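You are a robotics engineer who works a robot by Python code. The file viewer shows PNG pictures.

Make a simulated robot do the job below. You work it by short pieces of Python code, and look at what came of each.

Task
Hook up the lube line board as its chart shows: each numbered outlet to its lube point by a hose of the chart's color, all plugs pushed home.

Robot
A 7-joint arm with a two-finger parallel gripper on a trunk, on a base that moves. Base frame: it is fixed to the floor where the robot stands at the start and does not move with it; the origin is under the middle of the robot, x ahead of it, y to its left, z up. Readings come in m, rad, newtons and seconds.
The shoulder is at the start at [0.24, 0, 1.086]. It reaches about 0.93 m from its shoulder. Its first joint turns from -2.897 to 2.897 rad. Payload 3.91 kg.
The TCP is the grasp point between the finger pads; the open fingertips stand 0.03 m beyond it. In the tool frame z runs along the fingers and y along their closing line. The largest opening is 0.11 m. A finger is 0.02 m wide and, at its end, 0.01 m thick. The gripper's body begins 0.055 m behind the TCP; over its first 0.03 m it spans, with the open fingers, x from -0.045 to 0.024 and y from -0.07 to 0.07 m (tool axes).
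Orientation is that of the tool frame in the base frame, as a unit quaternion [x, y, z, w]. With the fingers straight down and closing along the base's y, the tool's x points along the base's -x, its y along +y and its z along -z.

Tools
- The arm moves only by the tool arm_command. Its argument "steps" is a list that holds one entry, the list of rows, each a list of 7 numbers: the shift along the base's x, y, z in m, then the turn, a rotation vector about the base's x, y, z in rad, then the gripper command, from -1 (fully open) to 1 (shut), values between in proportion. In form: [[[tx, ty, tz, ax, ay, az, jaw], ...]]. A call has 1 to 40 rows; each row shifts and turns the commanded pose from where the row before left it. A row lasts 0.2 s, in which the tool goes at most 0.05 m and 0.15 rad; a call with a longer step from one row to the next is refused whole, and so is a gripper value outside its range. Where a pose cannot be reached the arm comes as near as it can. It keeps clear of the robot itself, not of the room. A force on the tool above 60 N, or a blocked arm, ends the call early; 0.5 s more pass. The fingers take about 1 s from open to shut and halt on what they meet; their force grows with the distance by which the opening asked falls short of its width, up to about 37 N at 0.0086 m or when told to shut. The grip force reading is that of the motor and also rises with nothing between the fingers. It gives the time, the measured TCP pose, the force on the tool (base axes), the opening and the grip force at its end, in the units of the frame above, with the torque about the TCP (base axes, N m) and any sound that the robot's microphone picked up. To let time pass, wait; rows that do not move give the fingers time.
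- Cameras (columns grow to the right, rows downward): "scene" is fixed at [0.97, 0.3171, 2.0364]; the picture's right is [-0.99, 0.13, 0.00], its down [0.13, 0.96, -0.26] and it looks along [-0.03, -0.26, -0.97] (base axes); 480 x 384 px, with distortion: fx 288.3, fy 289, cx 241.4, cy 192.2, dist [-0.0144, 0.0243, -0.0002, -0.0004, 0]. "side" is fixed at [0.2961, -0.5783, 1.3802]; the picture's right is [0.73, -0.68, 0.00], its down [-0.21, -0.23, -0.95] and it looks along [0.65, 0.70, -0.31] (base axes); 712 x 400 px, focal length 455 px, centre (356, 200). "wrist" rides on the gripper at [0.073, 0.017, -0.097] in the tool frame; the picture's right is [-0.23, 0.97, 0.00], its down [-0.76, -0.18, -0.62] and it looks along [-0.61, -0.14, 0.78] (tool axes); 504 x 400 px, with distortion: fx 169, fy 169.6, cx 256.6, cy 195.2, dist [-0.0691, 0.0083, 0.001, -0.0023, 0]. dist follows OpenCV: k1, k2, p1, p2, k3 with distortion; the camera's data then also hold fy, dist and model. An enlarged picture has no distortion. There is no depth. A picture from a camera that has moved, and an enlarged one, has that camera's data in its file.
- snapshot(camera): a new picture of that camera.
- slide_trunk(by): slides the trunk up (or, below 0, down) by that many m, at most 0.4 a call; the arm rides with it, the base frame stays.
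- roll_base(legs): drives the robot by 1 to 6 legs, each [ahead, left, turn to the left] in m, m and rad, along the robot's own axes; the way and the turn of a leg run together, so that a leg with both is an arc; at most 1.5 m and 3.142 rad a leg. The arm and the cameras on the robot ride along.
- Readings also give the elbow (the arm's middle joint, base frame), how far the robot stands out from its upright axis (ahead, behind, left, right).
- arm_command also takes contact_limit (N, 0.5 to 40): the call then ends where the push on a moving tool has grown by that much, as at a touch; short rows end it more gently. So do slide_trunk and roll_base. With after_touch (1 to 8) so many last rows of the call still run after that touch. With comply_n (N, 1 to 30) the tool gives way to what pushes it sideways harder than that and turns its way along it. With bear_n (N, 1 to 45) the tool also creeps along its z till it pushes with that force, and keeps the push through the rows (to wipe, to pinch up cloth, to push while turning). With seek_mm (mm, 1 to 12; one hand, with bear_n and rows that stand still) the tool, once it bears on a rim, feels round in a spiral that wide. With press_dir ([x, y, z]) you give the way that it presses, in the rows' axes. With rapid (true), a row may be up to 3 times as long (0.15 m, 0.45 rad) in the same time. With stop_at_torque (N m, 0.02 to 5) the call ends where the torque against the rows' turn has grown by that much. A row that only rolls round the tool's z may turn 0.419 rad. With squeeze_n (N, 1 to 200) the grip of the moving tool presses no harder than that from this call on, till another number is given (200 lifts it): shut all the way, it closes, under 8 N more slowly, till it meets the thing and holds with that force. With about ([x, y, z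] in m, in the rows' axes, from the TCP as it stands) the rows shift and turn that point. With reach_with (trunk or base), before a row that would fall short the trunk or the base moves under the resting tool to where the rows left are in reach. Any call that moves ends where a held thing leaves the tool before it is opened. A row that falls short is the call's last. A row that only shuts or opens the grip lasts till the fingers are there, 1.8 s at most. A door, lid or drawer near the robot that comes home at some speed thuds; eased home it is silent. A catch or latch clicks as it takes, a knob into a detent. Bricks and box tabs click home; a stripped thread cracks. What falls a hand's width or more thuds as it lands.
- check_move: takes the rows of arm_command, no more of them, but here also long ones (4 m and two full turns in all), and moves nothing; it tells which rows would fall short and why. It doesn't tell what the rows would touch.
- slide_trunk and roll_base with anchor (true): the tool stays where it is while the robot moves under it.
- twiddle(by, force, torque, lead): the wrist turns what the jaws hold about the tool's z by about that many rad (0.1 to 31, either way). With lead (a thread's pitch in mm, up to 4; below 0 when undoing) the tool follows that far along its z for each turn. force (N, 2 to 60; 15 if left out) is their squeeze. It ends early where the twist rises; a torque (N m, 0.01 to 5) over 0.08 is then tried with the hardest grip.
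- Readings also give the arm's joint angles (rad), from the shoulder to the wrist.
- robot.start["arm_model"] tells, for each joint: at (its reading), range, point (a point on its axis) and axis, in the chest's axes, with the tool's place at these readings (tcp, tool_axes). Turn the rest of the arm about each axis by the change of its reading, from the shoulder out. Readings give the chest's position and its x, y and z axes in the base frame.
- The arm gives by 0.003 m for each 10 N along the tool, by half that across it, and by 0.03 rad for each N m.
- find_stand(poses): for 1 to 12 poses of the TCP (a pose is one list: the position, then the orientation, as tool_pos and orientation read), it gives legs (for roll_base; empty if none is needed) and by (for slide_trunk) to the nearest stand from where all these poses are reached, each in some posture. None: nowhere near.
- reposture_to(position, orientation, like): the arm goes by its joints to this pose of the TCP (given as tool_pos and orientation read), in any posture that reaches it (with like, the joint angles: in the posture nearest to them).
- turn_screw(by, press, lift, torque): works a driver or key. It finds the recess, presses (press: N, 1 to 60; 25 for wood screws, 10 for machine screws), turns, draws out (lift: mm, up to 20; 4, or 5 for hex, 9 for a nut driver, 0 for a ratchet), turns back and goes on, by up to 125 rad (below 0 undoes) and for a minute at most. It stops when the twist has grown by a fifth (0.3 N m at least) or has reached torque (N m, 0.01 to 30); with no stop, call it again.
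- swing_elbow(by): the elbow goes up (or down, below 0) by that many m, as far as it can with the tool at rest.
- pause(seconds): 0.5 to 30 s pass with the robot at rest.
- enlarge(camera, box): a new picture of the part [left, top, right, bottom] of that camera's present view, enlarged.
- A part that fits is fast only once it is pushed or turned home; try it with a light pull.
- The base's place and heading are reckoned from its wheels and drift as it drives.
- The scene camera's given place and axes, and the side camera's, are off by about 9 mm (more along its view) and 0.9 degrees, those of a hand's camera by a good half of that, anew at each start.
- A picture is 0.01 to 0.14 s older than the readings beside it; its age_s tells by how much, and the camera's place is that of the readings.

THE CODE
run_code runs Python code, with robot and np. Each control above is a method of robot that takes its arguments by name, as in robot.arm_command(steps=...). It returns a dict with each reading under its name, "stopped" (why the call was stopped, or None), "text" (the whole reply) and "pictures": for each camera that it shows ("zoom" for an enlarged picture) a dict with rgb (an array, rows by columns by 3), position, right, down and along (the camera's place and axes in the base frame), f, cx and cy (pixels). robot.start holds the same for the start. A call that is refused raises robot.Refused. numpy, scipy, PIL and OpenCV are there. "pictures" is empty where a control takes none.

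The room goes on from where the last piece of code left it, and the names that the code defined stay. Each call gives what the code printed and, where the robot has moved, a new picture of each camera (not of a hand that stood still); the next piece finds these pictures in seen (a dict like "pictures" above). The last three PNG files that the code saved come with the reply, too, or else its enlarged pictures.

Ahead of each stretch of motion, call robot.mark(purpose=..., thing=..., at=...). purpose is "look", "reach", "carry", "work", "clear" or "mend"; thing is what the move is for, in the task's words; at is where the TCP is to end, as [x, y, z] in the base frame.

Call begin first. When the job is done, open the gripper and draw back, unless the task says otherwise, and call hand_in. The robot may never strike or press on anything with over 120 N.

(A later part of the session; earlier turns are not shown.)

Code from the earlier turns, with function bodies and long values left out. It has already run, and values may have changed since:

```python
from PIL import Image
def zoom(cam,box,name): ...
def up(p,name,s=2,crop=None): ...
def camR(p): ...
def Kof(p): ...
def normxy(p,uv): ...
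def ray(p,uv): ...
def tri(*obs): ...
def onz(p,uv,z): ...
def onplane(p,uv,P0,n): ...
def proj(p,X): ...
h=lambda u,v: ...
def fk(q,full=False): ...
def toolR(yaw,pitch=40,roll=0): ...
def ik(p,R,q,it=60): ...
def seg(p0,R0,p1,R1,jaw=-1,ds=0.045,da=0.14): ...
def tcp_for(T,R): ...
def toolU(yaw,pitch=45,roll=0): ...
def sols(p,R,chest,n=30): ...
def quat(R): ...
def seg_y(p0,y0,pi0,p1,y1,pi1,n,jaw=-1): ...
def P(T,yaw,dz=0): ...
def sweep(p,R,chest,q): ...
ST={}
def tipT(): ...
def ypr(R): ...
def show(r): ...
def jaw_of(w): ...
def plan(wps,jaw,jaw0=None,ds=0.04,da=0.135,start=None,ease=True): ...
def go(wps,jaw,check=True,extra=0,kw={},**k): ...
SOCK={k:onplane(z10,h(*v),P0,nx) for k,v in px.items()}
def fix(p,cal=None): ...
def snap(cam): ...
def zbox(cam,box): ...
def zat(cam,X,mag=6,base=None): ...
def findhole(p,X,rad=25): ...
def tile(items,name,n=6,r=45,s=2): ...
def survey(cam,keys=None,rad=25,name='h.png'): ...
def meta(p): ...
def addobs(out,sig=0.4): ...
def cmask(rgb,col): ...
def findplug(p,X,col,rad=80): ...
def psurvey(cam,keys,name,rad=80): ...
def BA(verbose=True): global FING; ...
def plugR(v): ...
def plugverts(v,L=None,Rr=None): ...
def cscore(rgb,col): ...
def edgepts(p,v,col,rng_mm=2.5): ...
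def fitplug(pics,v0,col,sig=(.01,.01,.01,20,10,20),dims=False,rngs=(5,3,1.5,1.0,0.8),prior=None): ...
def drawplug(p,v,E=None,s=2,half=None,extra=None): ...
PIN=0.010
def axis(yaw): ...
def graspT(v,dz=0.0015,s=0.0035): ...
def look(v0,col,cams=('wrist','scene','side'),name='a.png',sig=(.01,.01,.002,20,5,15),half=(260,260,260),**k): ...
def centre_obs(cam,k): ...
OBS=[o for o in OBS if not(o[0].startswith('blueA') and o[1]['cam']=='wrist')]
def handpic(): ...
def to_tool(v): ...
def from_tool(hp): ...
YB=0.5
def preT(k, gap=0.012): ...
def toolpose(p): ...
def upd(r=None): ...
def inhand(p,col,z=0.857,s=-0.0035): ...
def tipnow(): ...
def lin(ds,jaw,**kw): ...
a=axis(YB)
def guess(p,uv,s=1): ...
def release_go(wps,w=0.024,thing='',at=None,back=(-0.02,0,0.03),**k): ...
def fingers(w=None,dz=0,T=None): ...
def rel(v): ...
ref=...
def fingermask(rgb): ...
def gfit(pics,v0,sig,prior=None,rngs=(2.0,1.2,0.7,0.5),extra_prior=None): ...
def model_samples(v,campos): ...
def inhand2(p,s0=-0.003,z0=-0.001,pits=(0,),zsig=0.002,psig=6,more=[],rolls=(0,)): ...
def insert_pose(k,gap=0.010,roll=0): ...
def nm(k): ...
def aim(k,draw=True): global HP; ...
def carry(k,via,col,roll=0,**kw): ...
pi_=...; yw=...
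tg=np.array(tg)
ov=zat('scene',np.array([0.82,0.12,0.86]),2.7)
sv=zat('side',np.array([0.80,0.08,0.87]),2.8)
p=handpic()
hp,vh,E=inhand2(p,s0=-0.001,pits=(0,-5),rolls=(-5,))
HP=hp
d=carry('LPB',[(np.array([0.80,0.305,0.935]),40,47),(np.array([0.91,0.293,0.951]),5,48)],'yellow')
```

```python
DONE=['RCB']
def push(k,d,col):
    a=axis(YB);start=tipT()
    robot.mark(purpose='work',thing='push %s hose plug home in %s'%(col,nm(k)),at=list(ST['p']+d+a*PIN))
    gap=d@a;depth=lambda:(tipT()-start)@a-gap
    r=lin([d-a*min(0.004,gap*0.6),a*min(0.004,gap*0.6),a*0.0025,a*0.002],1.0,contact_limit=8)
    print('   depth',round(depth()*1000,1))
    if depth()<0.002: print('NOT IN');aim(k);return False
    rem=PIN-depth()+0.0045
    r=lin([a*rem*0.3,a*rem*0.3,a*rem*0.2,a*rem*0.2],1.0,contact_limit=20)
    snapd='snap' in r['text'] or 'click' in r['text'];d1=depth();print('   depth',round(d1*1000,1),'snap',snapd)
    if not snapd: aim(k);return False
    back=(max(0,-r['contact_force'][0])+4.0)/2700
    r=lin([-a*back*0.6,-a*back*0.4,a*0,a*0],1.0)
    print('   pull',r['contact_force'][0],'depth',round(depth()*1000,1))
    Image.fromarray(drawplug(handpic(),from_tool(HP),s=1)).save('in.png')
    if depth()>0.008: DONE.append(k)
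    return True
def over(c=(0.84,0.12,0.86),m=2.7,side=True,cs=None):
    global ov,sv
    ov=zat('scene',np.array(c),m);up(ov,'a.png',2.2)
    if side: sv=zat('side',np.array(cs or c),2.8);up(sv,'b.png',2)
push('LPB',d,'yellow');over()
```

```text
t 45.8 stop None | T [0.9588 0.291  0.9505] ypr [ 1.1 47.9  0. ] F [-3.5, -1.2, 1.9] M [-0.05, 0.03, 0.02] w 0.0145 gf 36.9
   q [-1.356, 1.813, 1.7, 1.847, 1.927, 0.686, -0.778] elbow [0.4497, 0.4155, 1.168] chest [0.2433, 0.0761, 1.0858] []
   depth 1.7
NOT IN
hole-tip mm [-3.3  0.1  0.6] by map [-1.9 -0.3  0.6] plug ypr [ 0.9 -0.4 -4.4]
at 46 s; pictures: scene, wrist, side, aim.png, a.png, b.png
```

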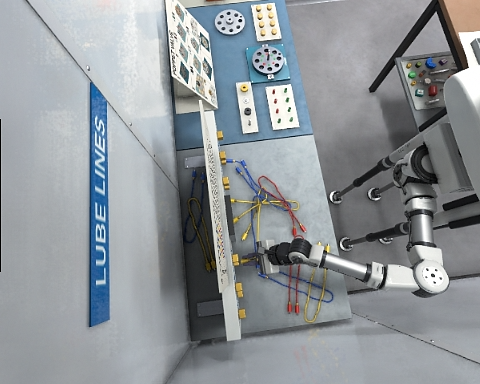

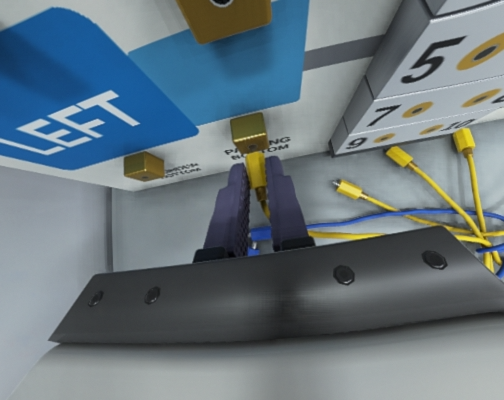

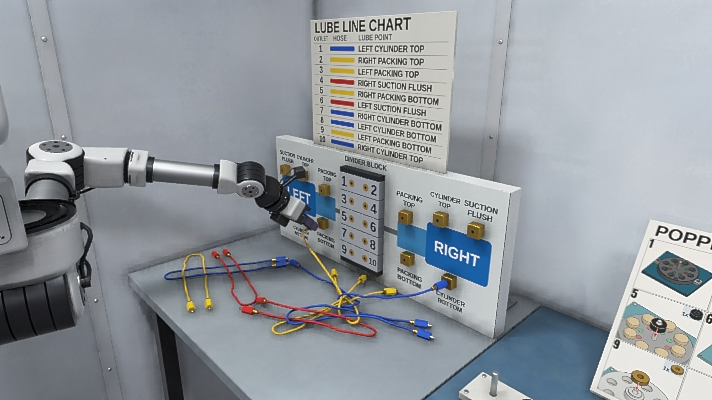

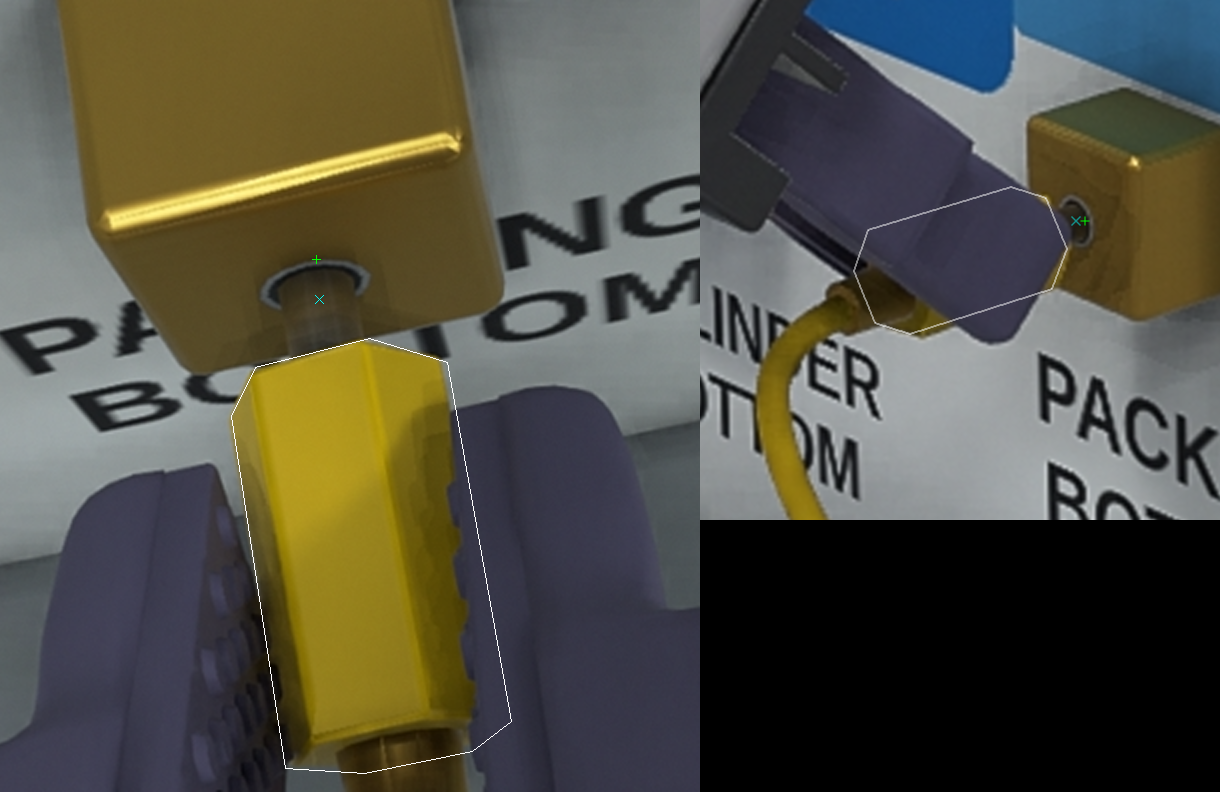

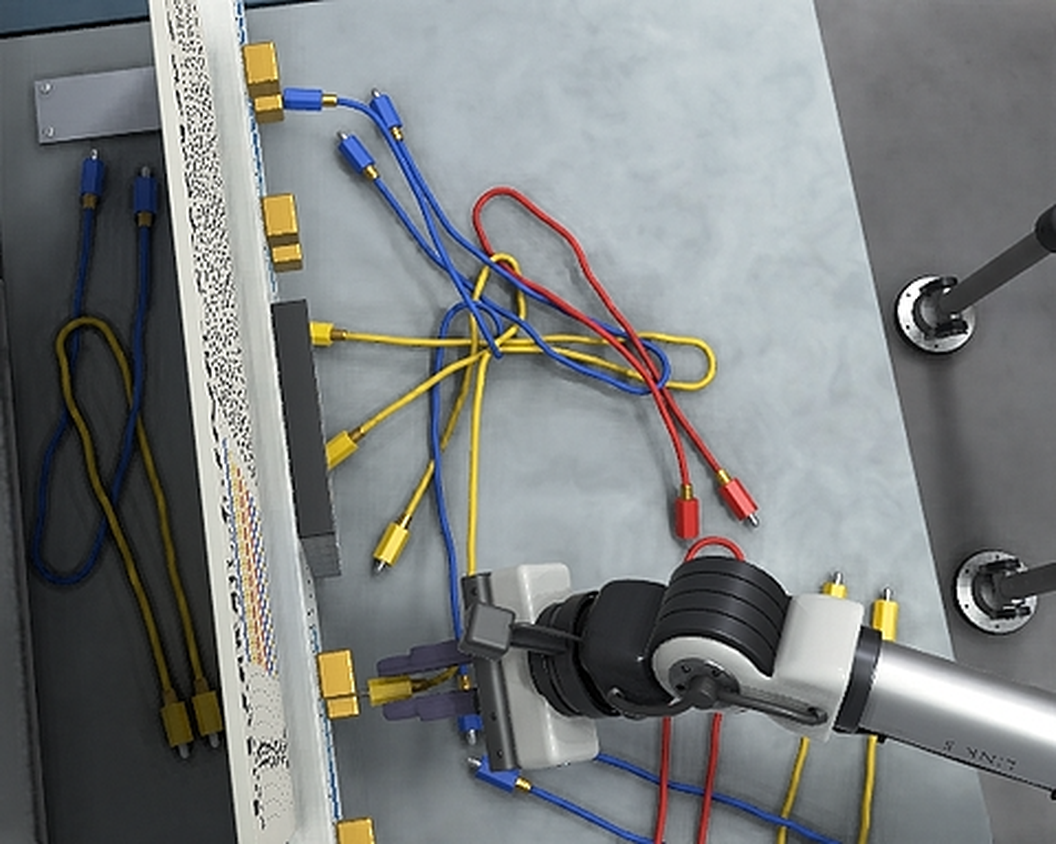

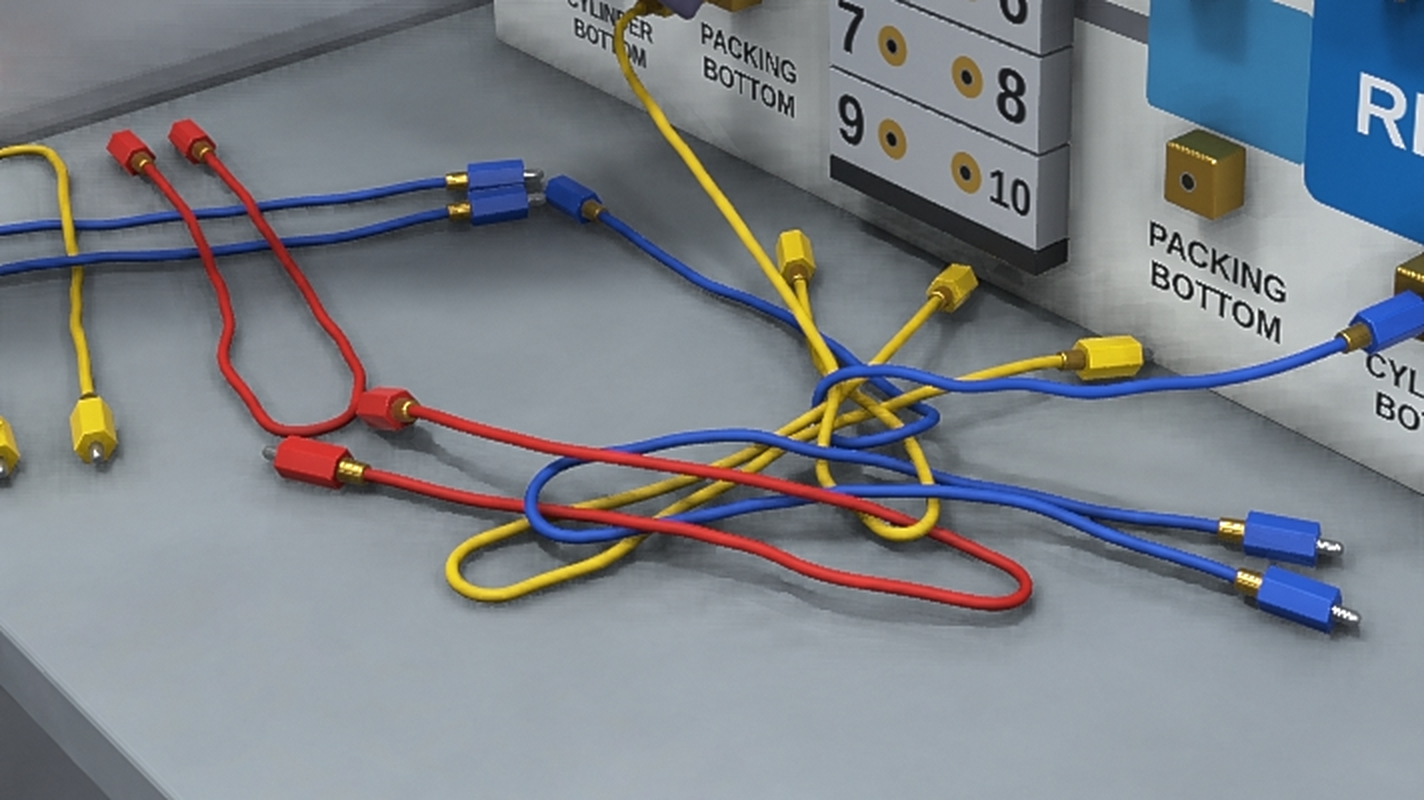

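```python
OBS.pop()
def home(k,dep0):
    a=axis(YB);start=tipT();depth=lambda:(tipT()-start)@a+dep0
    rem=PIN-dep0+0.0048
    r=lin([a*rem*0.3,a*rem*0.3,a*rem*0.2,a*rem*0.2],1.0,contact_limit=20)
    snapd='snap' in r['text'] or 'click' in r['text'];print('   depth',round(depth()*1000,1),'snap',snapd)
    if snapd:
        back=(max(0,-r['contact_force'][0])+4.0)/2600
        r=lin([-a*back*0.6,-a*back*0.4,a*0,a*0],1.0)
        print('   pull',r['contact_force'][0],'depth',round(depth()*1000,1))
        if depth()>0.008: DONE.append(k)
    Image.fromarray(drawplug(handpic(),from_tool(HP),s=1)).save('in.png')
    return snapd
def push(k,d,col):
    a=axis(YB);start=tipT()
    robot.mark(purpose='work',thing='push %s hose plug home in %s'%(col,nm(k)),at=list(ST['p']+d+a*PIN))
    gap=d@a;depth=lambda:(tipT()-start)@a-gap
    r=lin([d-a*min(0.004,gap*0.6),a*min(0.004,gap*0.6),a*0.003,a*0.003],1.0,contact_limit=9)
    print('   depth',round(depth()*1000,1))
    if depth()<0.002 and (r['stopped'] or r['contact_force'][0]<-8): print('NOT IN');Image.fromarray(drawplug(handpic(),from_tool(HP))).save('in.png');return False
    return home(k,depth())
home('LPB',0.002)
```

```text
t 46.8 stop None | T [0.9665 0.2921 0.9509] ypr [ 1.2 47.6  0.1] F [-13.7, -0.3, 3.4] M [-0.03, 0.18, -0.02] w 0.0145 gf 37.4
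   q [-1.332, 1.812, 1.702, 1.813, 1.908, 0.693, -0.761] elbow [0.4592, 0.4099, 1.1668] chest [0.242, 0.0766, 1.0848] [('heard', 'snap')]
   >> heard: snap
   depth 9.7 snap True
t 47.7 stop None | T [0.9665 0.2903 0.9497] ypr [ 1.2 48.1  0.1] F [-0.5, -0.6, 3.2] M [0.0, -0.12, 0.03] w 0.0145 gf 37.1
   q [-1.339, 1.808, 1.7, 1.824, 1.929, 0.686, -0.773] elbow [0.4574, 0.4105, 1.1672] chest [0.2418, 0.0764, 1.086] []
   pull -0.5 depth 9.7
at 48 s; pictures: scene, wrist, side, in.png
```

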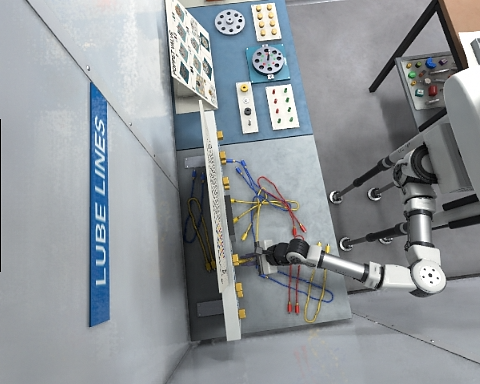

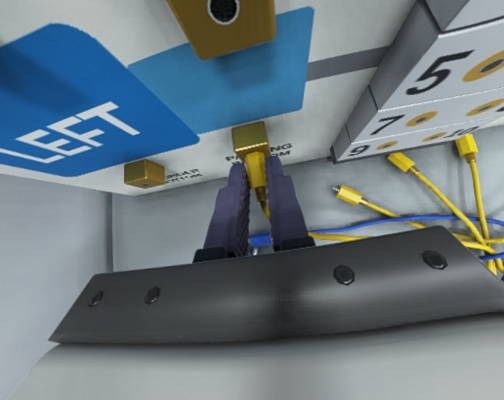

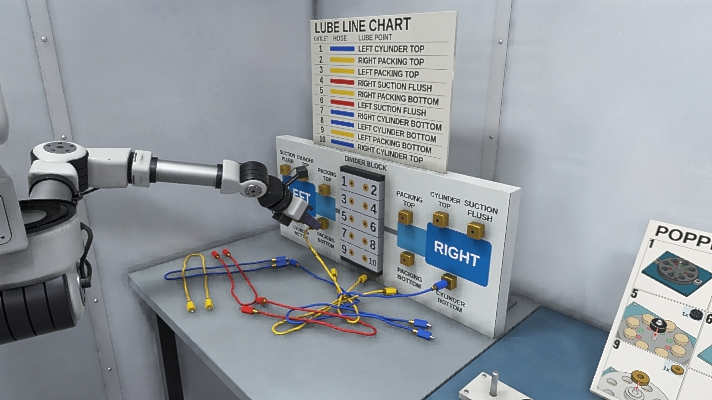

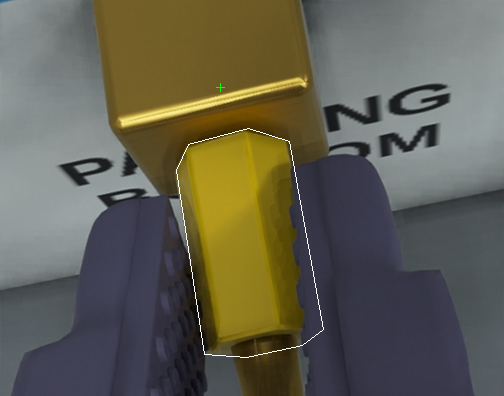

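```python
def home(k,dep0):
    a=axis(YB);start=tipT();depth=lambda:(tipT()-start)@a+dep0
    rem=PIN-dep0+0.0048
    r=lin([a*rem*0.3,a*rem*0.3,a*rem*0.2,a*rem*0.2],1.0,contact_limit=20)
    snapd='snap' in r['text'] or 'click' in r['text'];print('   depth',round(depth()*1000,1),'snap',snapd)
    if snapd:
        back=0.0062+max(0,-r['contact_force'][0])*0.00017
        r=lin([-a*back*0.6,-a*back*0.4,a*0,a*0],1.0)
        print('   pull',r['contact_force'][0],'depth',round(depth()*1000,1))
        if depth()>0.008: DONE.append(k)
    Image.fromarray(drawplug(handpic(),from_tool(HP),s=1)).save('in.png')
    return snapd
r=lin([-a*0.002,a*0,a*0],1.0)
def locate(uv,yaw,col,name='c.png',cams=('scene','side'),half=170):
    g=guess(ov,uv,2.2)
    v,_=look(np.r_[g,yaw,0,0],col,cams=cams,name=name,sig=(.01,.01,.0007,15,3,12),rngs=(3,2,1.5,1,.8),half=(half,))
    return v
v4=locate((391,541),58,'y')
```

```text
t 48.5 stop None | T [0.9666 0.2905 0.9503] ypr [ 1.  48.7  0.1] F [6.9, -0.1, 3.6] M [-0.06, -0.26, 0.0] w 0.0145 gf 37.1
   q [-1.344, 1.803, 1.7, 1.831, 1.948, 0.681, -0.784] elbow [0.4566, 0.4165, 1.1634] chest [0.2423, 0.0764, 1.0859] []
plug [  0.9451   0.1941   0.8559  53.9671   8.6866 -10.9482] sd [0.0001 0.0002 0.0002 0.5431 1.32   2.2321] rms 0.95 [63, 38]
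at 48 s; pictures: scene, wrist, side, c.png
```

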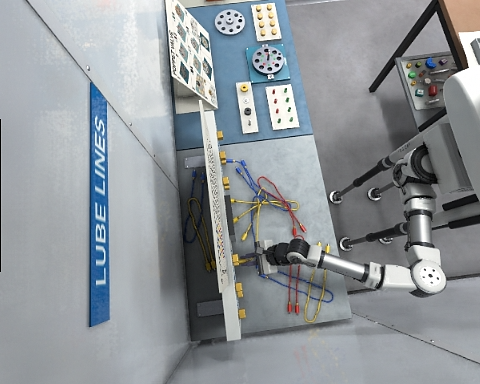

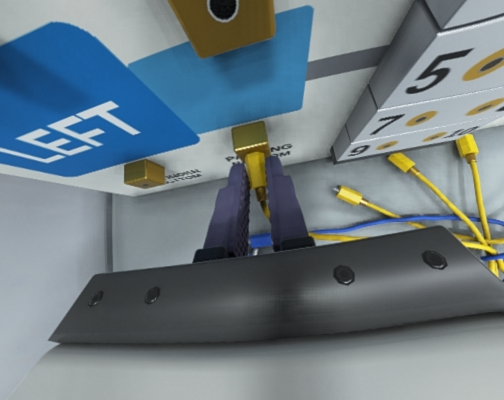

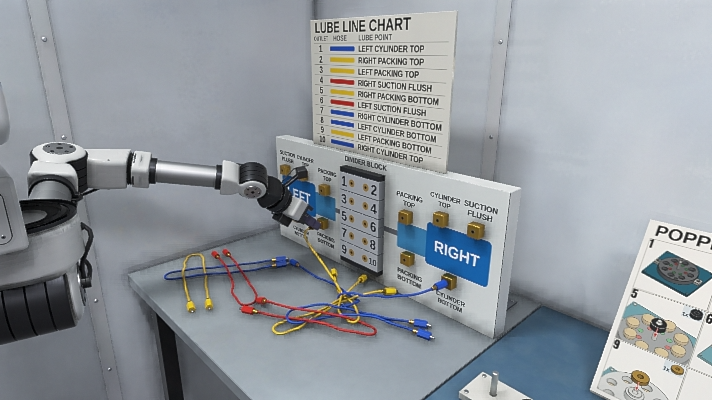

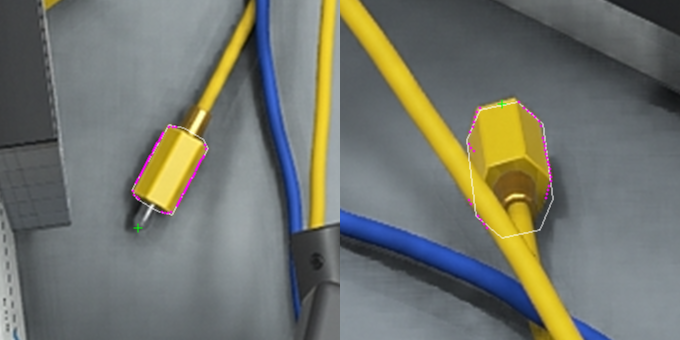

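```python
def pregrasp(v,via,col,thing,yaw=None,w=0.024,up_=0.025,pit=45,back=(-0.02,0,0.03),lat=0,cams=('wrist','scene'),**k):
    yaw=v[3] if yaw is None else yaw
    T=np.r_[v[:2],0.857]+axis(yaw)*0.003+axis(yaw+90)*lat+[0,0,0.0015];pre=T+[0,0,up_]-axis(yaw)*up_*0.4
    r=release_go(via+[(pre,yaw,pit)],w,thing,at=tcp_for(T,toolU(yaw,pit)),back=back,**k)
    if r:
        v,_=look(np.r_[v[:2],0.857,v[3],0,v[5]],col,cams=cams,name='c.png',sig=(.005,.005,.0007,10,3,12),rngs=(2,1.5,1,.8))
        return v
def grab(v,col,yaw=None,w=0.024,pit=45,lat=0,dz=0.0015,s=0.003,lim=6):
    global HP,ref,vh
    yaw=v[3] if yaw is None else yaw
    T=np.r_[v[:2],0.857]+axis(yaw)*s+axis(yaw+90)*lat+[0,0,dz]
    T0=tipT();mid=T+(T0-T)*[0.25,0.25,0.5]
    r=go([(mid,yaw,pit),(T,yaw,pit)],jaw_of(w),ds=0.012,kw=dict(contact_limit=lim))
    if r is None or r['stopped'] or np.linalg.norm(tipT()-T)>0.0035:
        print('not closed; off by',tipT()-T);up(zbox('wrist',[216,130,316,210]),'c.png',1.5);return False
    return shut(v[4] if abs(v[4])<12 else 0)
def shut(p0=0):
    global HP,ref,vh
    r=upd(robot.arm_command(steps=[[[0,0,0,0,0,0,1.0]]]));show(r)
    ref=handpic();HP,vh,E=inhand2(ref,s0=-0.003,pits=(0,) if abs(p0)<3 else (0,p0),rolls=(0,) if r['width']>0.0138 else (30,20,-20))
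    Image.fromarray(drawplug(ref,vh,E[0])[:,200:800]).save('c.png');return True
v4=pregrasp(v4,[(np.array([0.925,0.22,0.965]),30,46)],'y','plug of a yellow hose',yaw=55)
```

```text
opened 0.0243
t 52.3 stop None | T [0.9377 0.1898 0.8806] ypr [54.9 44.4  0. ] F [0.2, -0.1, -0.6] M [-0.01, 0.03, 0.01] w 0.0243 gf 0.1
   q [-0.819, 1.758, 1.82, 1.798, 2.162, 1.585, -1.993] elbow [0.6104, 0.3161, 1.1451] chest [0.244, 0.0768, 1.0869] []
plug [  0.9444   0.1945   0.858   54.6555  -1.1248 -13.1806] sd [0.0001 0.0001 0.0004 0.2337 1.4333 0.6362] rms 1.36 [60, 54]
at 52 s; pictures: scene, wrist, side, c.png
```

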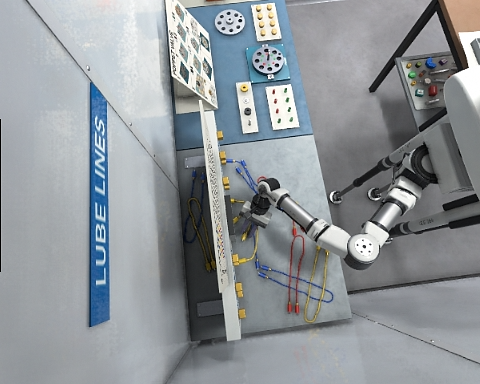

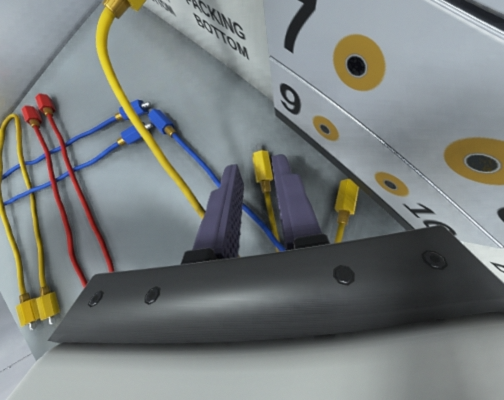

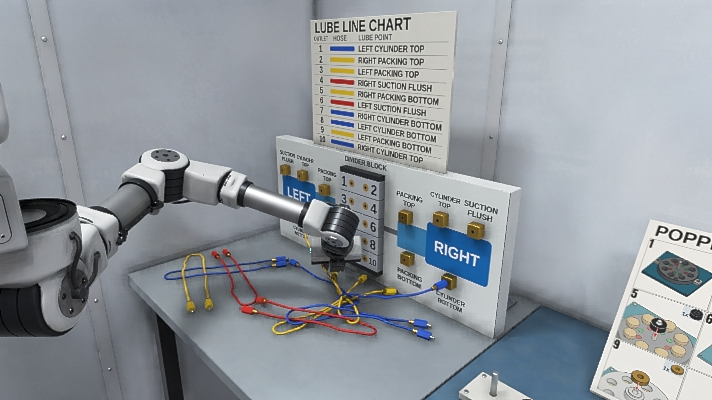

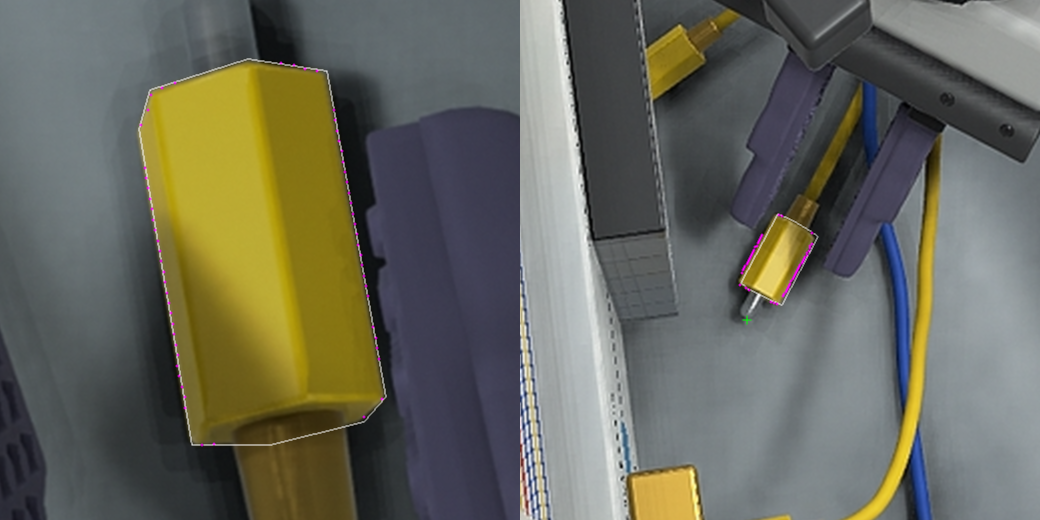

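```python
addobs(survey('wrist',['7','8','9','10'],rad=45,name='h.png'),0.8)
def shut(p0=0,r0=0):
    global HP,ref,vh
    r=upd(robot.arm_command(steps=[[[0,0,0,0,0,0,1.0]]]));show(r)
    ref=handpic();HP,vh,E=inhand2(ref,s0=-0.003,pits=(0,) if abs(p0)<3 else (0,p0),rolls=(r0,r0+12,r0-12) if r['width']>0.0138 else (30,20,-20))
    Image.fromarray(drawplug(ref,vh,E[0])[:,200:800]).save('c.png');return 0.011<r['width']<0.017
def grab(v,col,yaw=None,w=0.024,pit=45,lat=0,dz=0.0015,s=0.003,lim=6):
    yaw=v[3] if yaw is None else yaw
    T=np.r_[v[:2],0.857]+axis(yaw)*s+axis(yaw+90)*lat+[0,0,dz]
    T0=tipT();mid=T+(T0-T)*[0.25,0.25,0.5]
    r=go([(mid,yaw,pit),(T,yaw,pit)],jaw_of(w),ds=0.012,kw=dict(contact_limit=lim))
    if r is None or r['stopped'] or np.linalg.norm(tipT()-T)>0.0035:
        print('not closed; off by',tipT()-T);up(zbox('wrist',[216,130,316,210]),'c.png',1.5);return False
    return shut(v[4] if abs(v[4])<12 else 0,v[5])
if grab(v4,'y'):
    d=carry('9',[(tipT()+[-0.006,-0.005,0.025],45,45),(np.array([0.935,0.171,0.91]),8,45)],'yellow')
```

```text
wrist [('7', [-6.6, 0.1]), ('8', [8.0, 9.6]), ('9', [-5.6, 3.1]), ('10', [-3.3, 5.3])]
t 53.7 stop None | T [0.9459 0.196  0.8595] ypr [54.8 44.8  0.4] F [-0.7, -0.6, 0.7] M [0.02, 0.03, -0.03] w 0.0243 gf 0.1
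   q [-0.806, 1.728, 1.855, 1.763, 2.201, 1.557, -1.991] elbow [0.6153, 0.3096, 1.1324] chest [0.244, 0.0767, 1.0868] []
t 54.5 stop None | T [0.9469 0.1955 0.86  ] ypr [54.7 44.9 -0.3] F [0.2, 0.0, -0.3] M [0.02, -0.03, 0.03] w 0.0137 gf 36.8
   q [-0.81, 1.726, 1.857, 1.768, 2.21, 1.555, -1.998] elbow [0.6125, 0.3122, 1.1355] chest [0.244, 0.0767, 1.0869] []
in hand c [-2.3  0.3 -2.3] tip [20.7 -0.2 -1.8] ypr [ -1.2   1.2 -15.6] med 0.56 75
in hand c [-2.3  0.3 -2.4] tip [20.7 -0.3 -1.8] ypr [ -1.3   1.4 -15.8] med 0.58 73
in hand c [-4.8 -0.5  4.1] tip [18.2 -0.7  3.1] ypr [ -0.5  -2.5 -17.8] med 0.63 62
t 56.7 stop None | T [0.9507 0.1681 0.9136] ypr [ 1.7 43.8  0.4] F [0.5, -0.3, -0.4] M [0.04, -0.03, 0.02] w 0.0137 gf 37.4
   q [-1.152, 1.861, 1.768, 1.984, 2.107, 0.845, -1.175] elbow [0.5155, 0.3797, 1.1835] chest [0.2432, 0.0773, 1.0858] []
hole-tip mm [9.  0.8 1. ] by map [8.6 0.7 1. ] plug ypr [  0.4   0.  -14.9]
at 57 s; pictures: scene, wrist, side, h.png, c.png, aim.png
```

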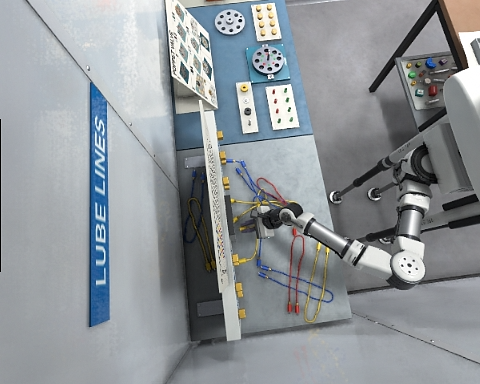

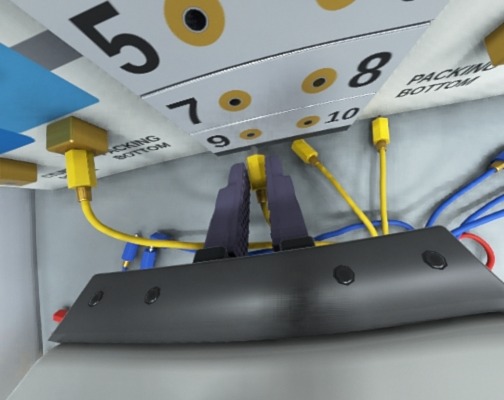

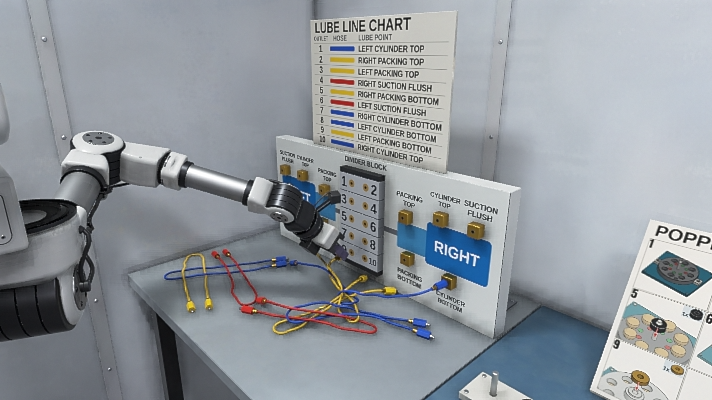

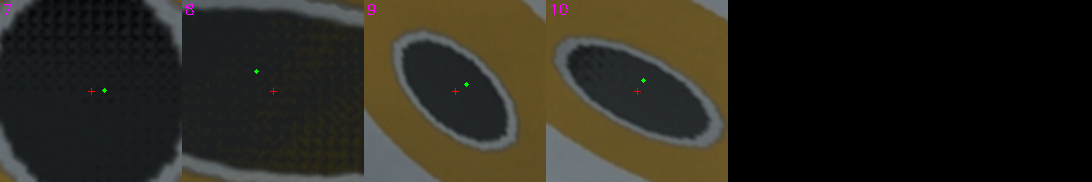

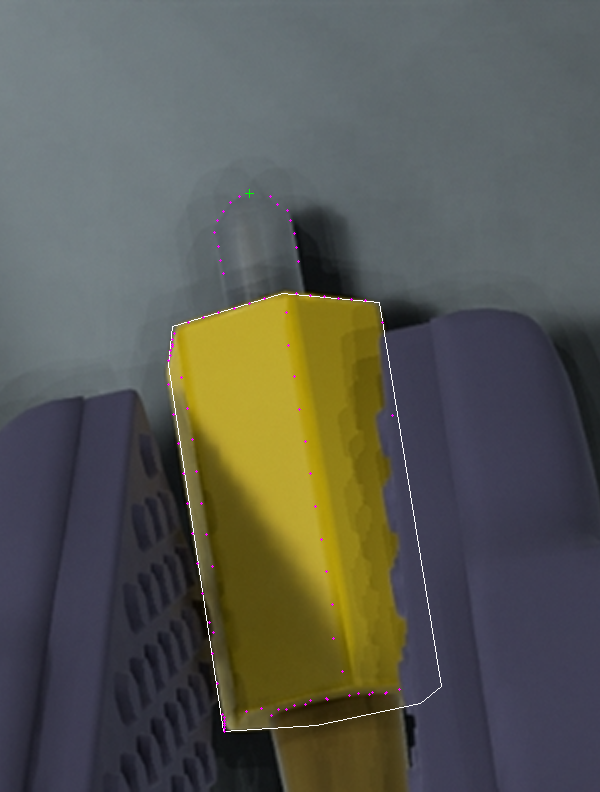

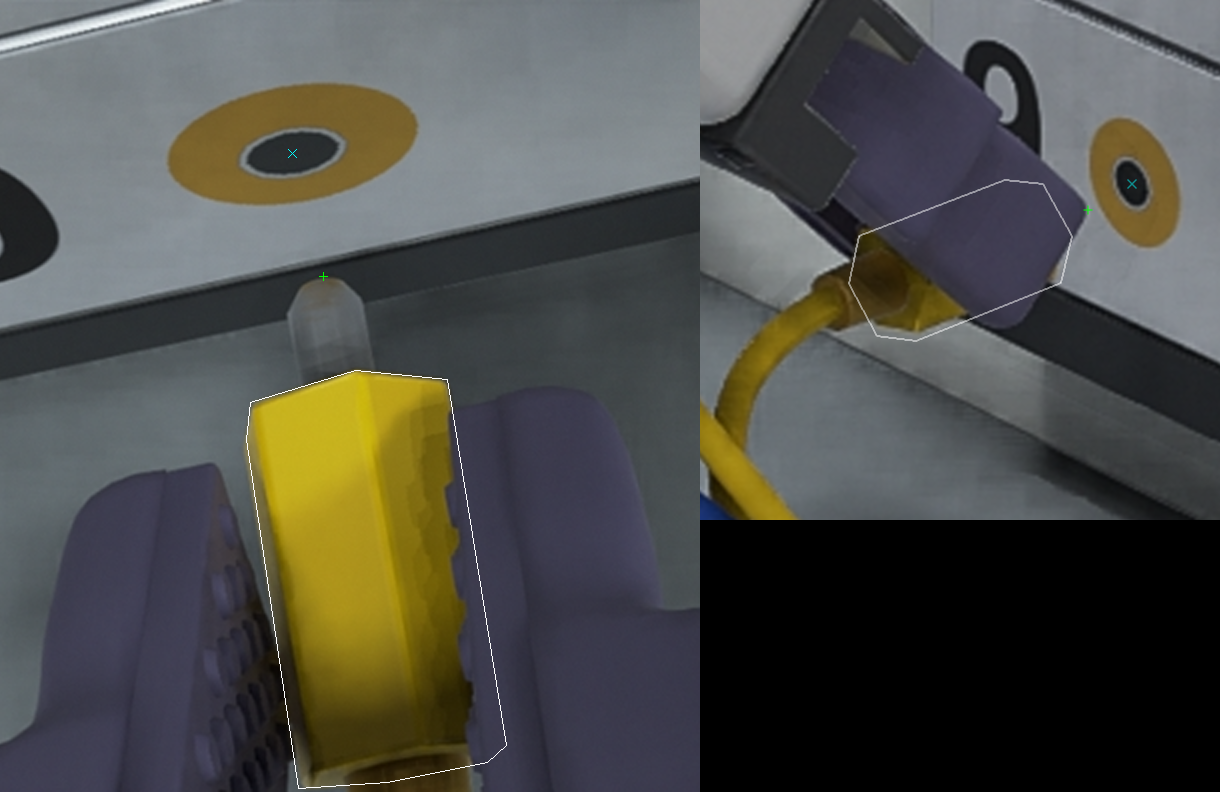

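```python
d[2]-=0.0007
push('9',d,'yellow');over()
```

```text
t 58.1 stop None | T [0.9626 0.1691 0.9134] ypr [ 1.6 43.5  0.2] F [-4.6, -2.5, 0.4] M [-0.03, 0.14, -0.04] w 0.0137 gf 36.8
   q [-1.124, 1.854, 1.773, 1.934, 2.082, 0.836, -1.143] elbow [0.5202, 0.3765, 1.1779] chest [0.2428, 0.0773, 1.0859] []
   depth 2.9
t 59.1 stop None | T [0.9701 0.1697 0.9147] ypr [ 1.8 43.   0.3] F [-18.2, -2.2, 1.3] M [-0.02, 0.29, -0.04] w 0.0137 gf 36.4
   q [-1.101, 1.859, 1.784, 1.902, 2.058, 0.829, -1.126] elbow [0.5321, 0.37, 1.1797] chest [0.242, 0.0771, 1.0857] [('heard', 'snap')]
   >> heard: snap
   depth 10.4 snap True
t 60.0 stop None | T [0.97   0.1698 0.9147] ypr [ 1.5 43.9  0.3] F [2.1, -4.3, -0.8] M [-0.07, -0.02, -0.1] w 0.0137 gf 36.7
   q [-1.112, 1.854, 1.78, 1.916, 2.086, 0.824, -1.143] elbow [0.5245, 0.3725, 1.1788] chest [0.2439, 0.0766, 1.0867] []
   pull 2.1 depth 10.3
at 60 s; pictures: scene, wrist, side, in.png, a.png, b.png
```

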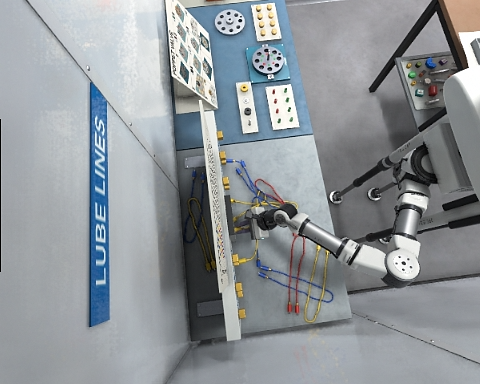

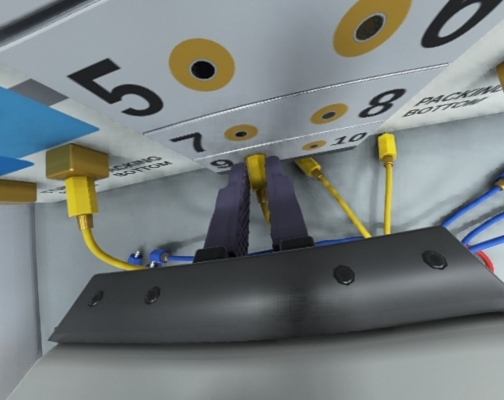

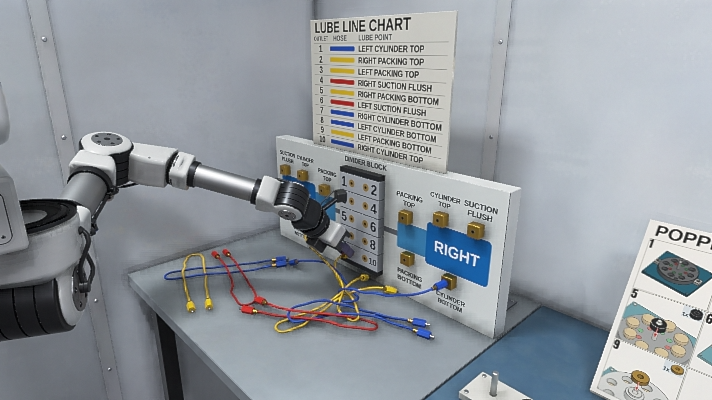

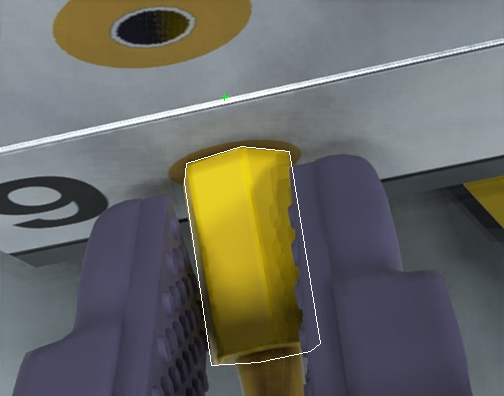

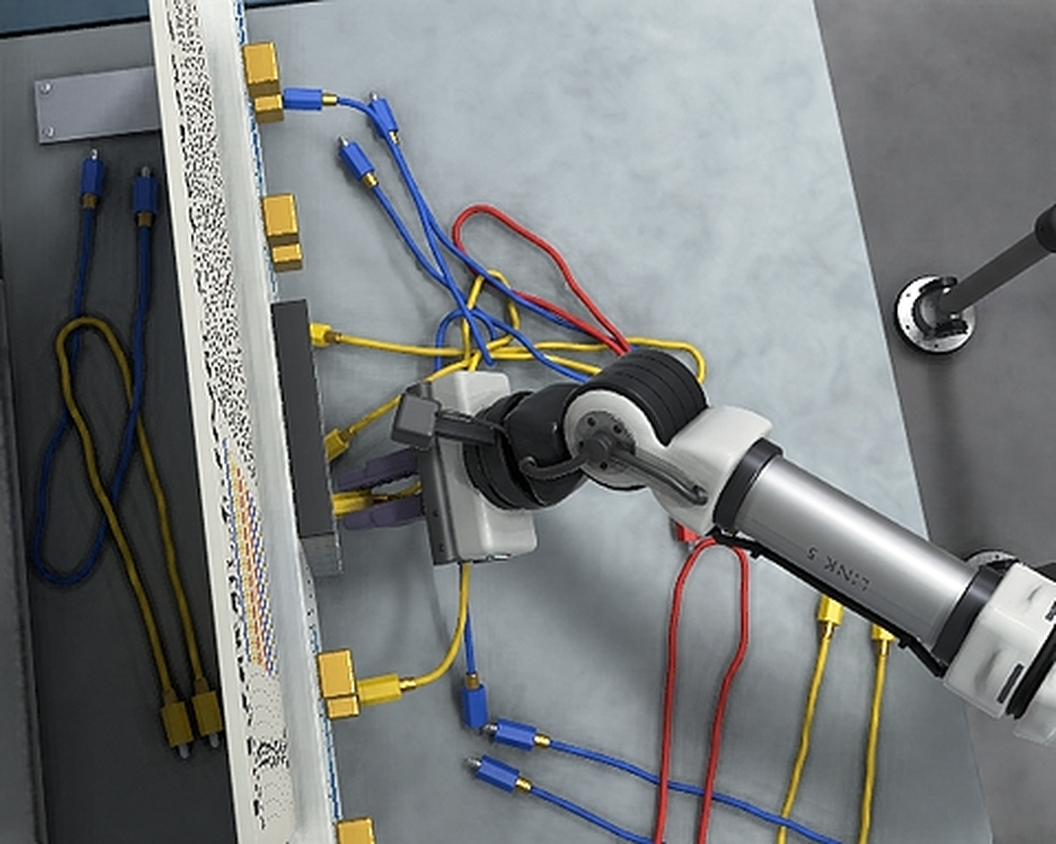

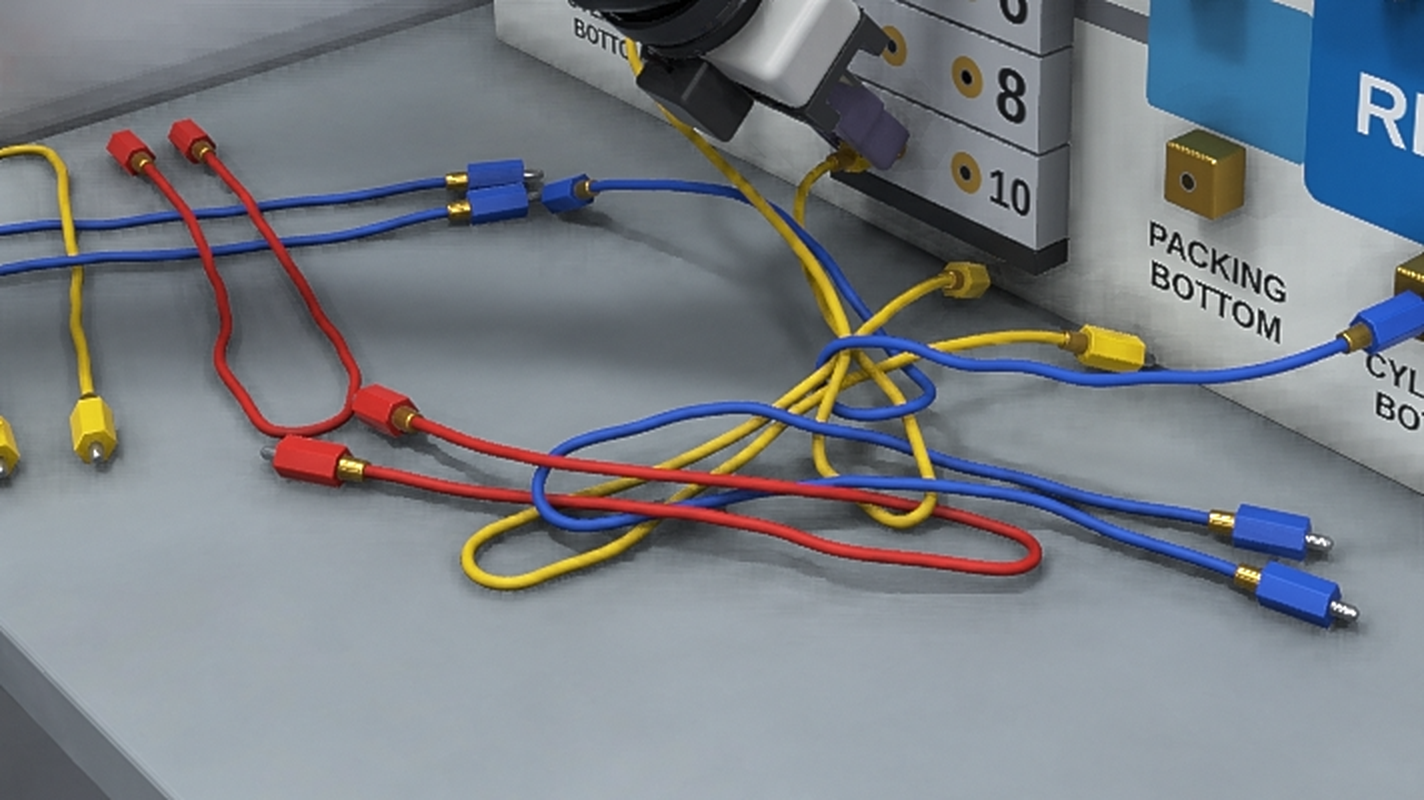

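```python
g=guess(ov,(473,706),2.2);g[2]=0.861
vb,pics=look(np.r_[g,85,-20,0],'b',cams=('scene','side'),name='c.png',sig=(.01,.01,.004,15,15,20),rngs=(3,2,1.5,1,.8))
def hose_pt(uv_sc,uv_sd): return tri((fix(ov),np.array(uv_sc)/2.2),(fix(sv),np.array(uv_sd)/2))
def trace(pts_sc,pts_sd):
    """match a scene polyline to a side polyline along epipolar lines"""
    S=np.array(pts_sd,float)/2;t=np.linspace(0,len(S)-1,200);Sd=np.c_[np.interp(t,range(len(S)),S[:,0]),np.interp(t,range(len(S)),S[:,1])]
    for u in pts_sc:
        c=[tri((fix(ov),np.array(u)/2.2),(fix(sv),s)) for s in Sd];X,e=min(c,key=lambda a:a[1][0]);print(u,X.round(3),e)
trace([(468,660),(467,625)],[(595,186),(680,186),(740,194),(790,225)])
trace([(440,677),(460,640),(465,590)],[(630,30),(640,75),(690,135),(740,190)])
```

```text
plug [  0.903    0.3048   0.862   88.6951 -27.9804   1.6793] sd [0.0001 0.0002 0.0001 0.7287 0.3758 1.078 ] rms 0.43 [61, 49]
(468, 660) [0.903 0.276 0.876] [0.0001, 0.0001]
(467, 625) [0.902 0.254 0.885] [0.0001, 0.0001]
(440, 677) [0.927 0.286 0.943] [0.0004, 0.0004]
(460, 640) [0.912 0.266 0.953] [0.0003, 0.0003]
(465, 590) [0.903 0.235 0.934] [0.0, 0.0]
at 60 s; pictures: c.png
```

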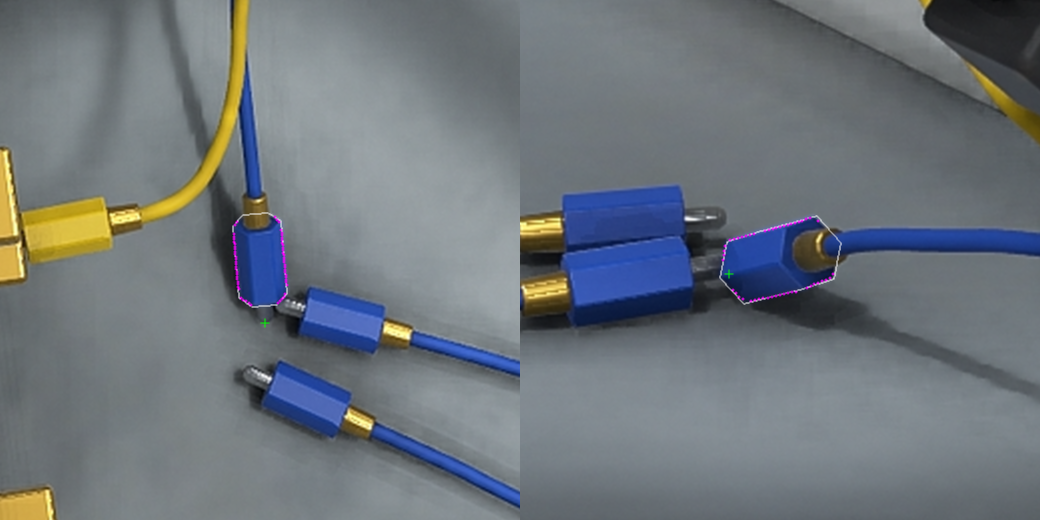

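```python
Tg=np.array([0.9035,0.3062,0.861]);Rg=toolU(76,42)
pre=Tg-0.075*Rg[:,2]+[0,0,0.012]
r=release_go([(np.array([0.90,0.215,0.975]),40,44),(pre,76,42)],0.027,'free plug of the blue hose',at=tcp_for(Tg,Rg),back=(-0.02,0,0.035))
if r:
    r=go([(Tg-0.028*Rg[:,2]+[0,0,0.004],76,42)],jaw_of(0.027),ds=0.015,kw=dict(contact_limit=7))
    vb,pics=look(vb,'b',cams=('wrist','scene','side'),name='c.png',sig=(.01,.01,.004,15,15,20),rngs=(4,3,2,1.5,1,.8),half=(230,))
```

```text
opened 0.0271
t 64.2 stop None | T [0.8922 0.2577 0.9299] ypr [75.7 41.7 -0.1] F [-0.1, 0.1, -0.4] M [0.01, 0.0, -0.04] w 0.0271 gf 0.0
   q [-0.92, 1.857, 1.759, 1.77, 1.937, 1.731, -2.135] elbow [0.5815, 0.3326, 1.1768] chest [0.2436, 0.0768, 1.0866] []
t 67.0 stop stopped in row 4: the force on the tool changed by as much as was asked; the commanded pose now lies on the row's line, as far along as the tool got | T [0.8994 0.2826 0.8959] ypr [75.6 42.6 -0.3] F [1.3, -2.6, 3.5] M [0.04, -0.12, -0.06] w 0.0273 gf 0.1
   q [-0.929, 1.81, 1.824, 1.733, 2.011, 1.669, -2.126] elbow [0.5827, 0.34, 1.1615] chest [0.2419, 0.0759, 1.0863] []
plug [  0.9038   0.2978   0.8689  89.4707 -25.148   13.6959] sd [0.0001 0.0007 0.0003 0.5585 0.8354 2.8935] rms 1.82 [15, 17, 21]
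at 67 s; pictures: scene, wrist, side, c.png
```

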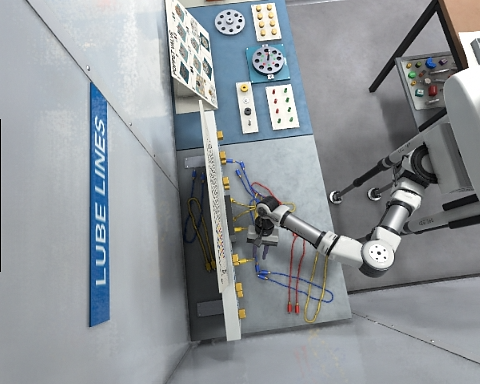

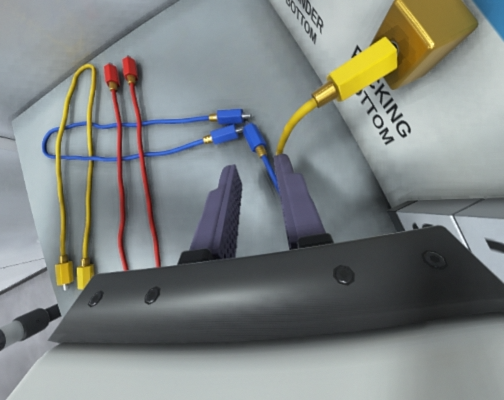

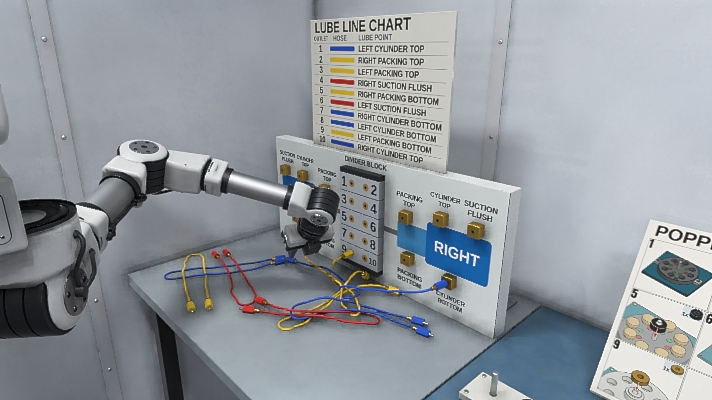

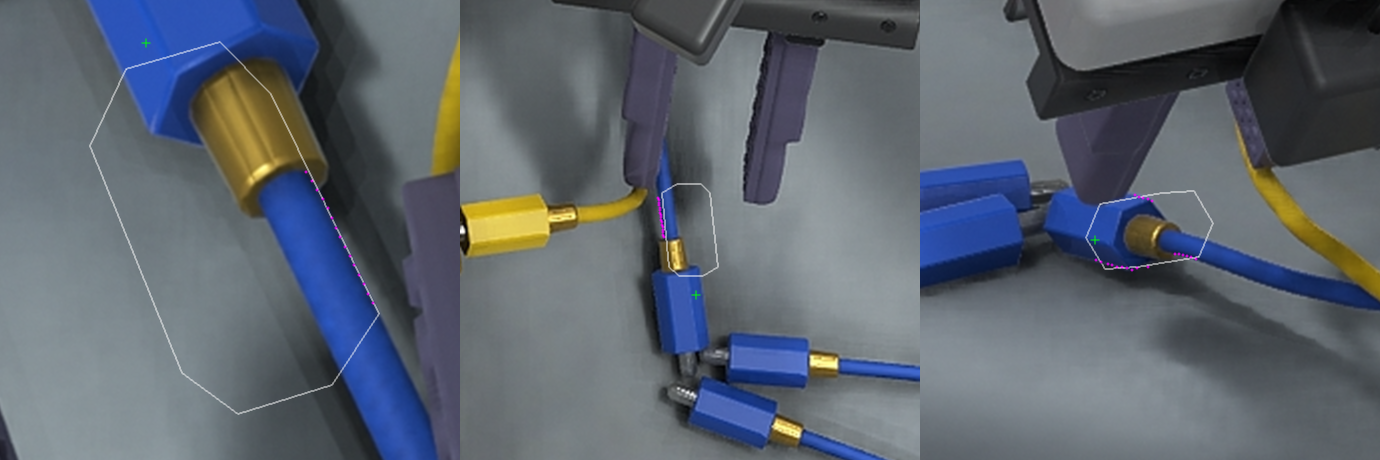

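```python
print(ST['r']['text'][-300:])
up(zat('wrist',SOCK['LPB']-[0.015,0,0],3),'a.png',1.5)
up(zat('scene',SOCK['LPB']-[0.03,0,0.02]),'b.png',2)
up(zat('side',np.array([0.91,0.2,0.9]),4),'c.png',2)
```

```text
[0.842, 0.34, 0.34, 0.34]
chest position: [0.2419, 0.0759, 1.0863]
chest axes: [[1.0, 0.0034, 0.0003], [-0.0034, 1.0, 0.0002], [-0.0003, -0.0002, 1.0]]
stopped in row 4: the force on the tool changed by as much as was asked; the commanded pose now lies on the row's line, as far along as the tool got
at 67 s; pictures: a.png, b.png, c.png
```

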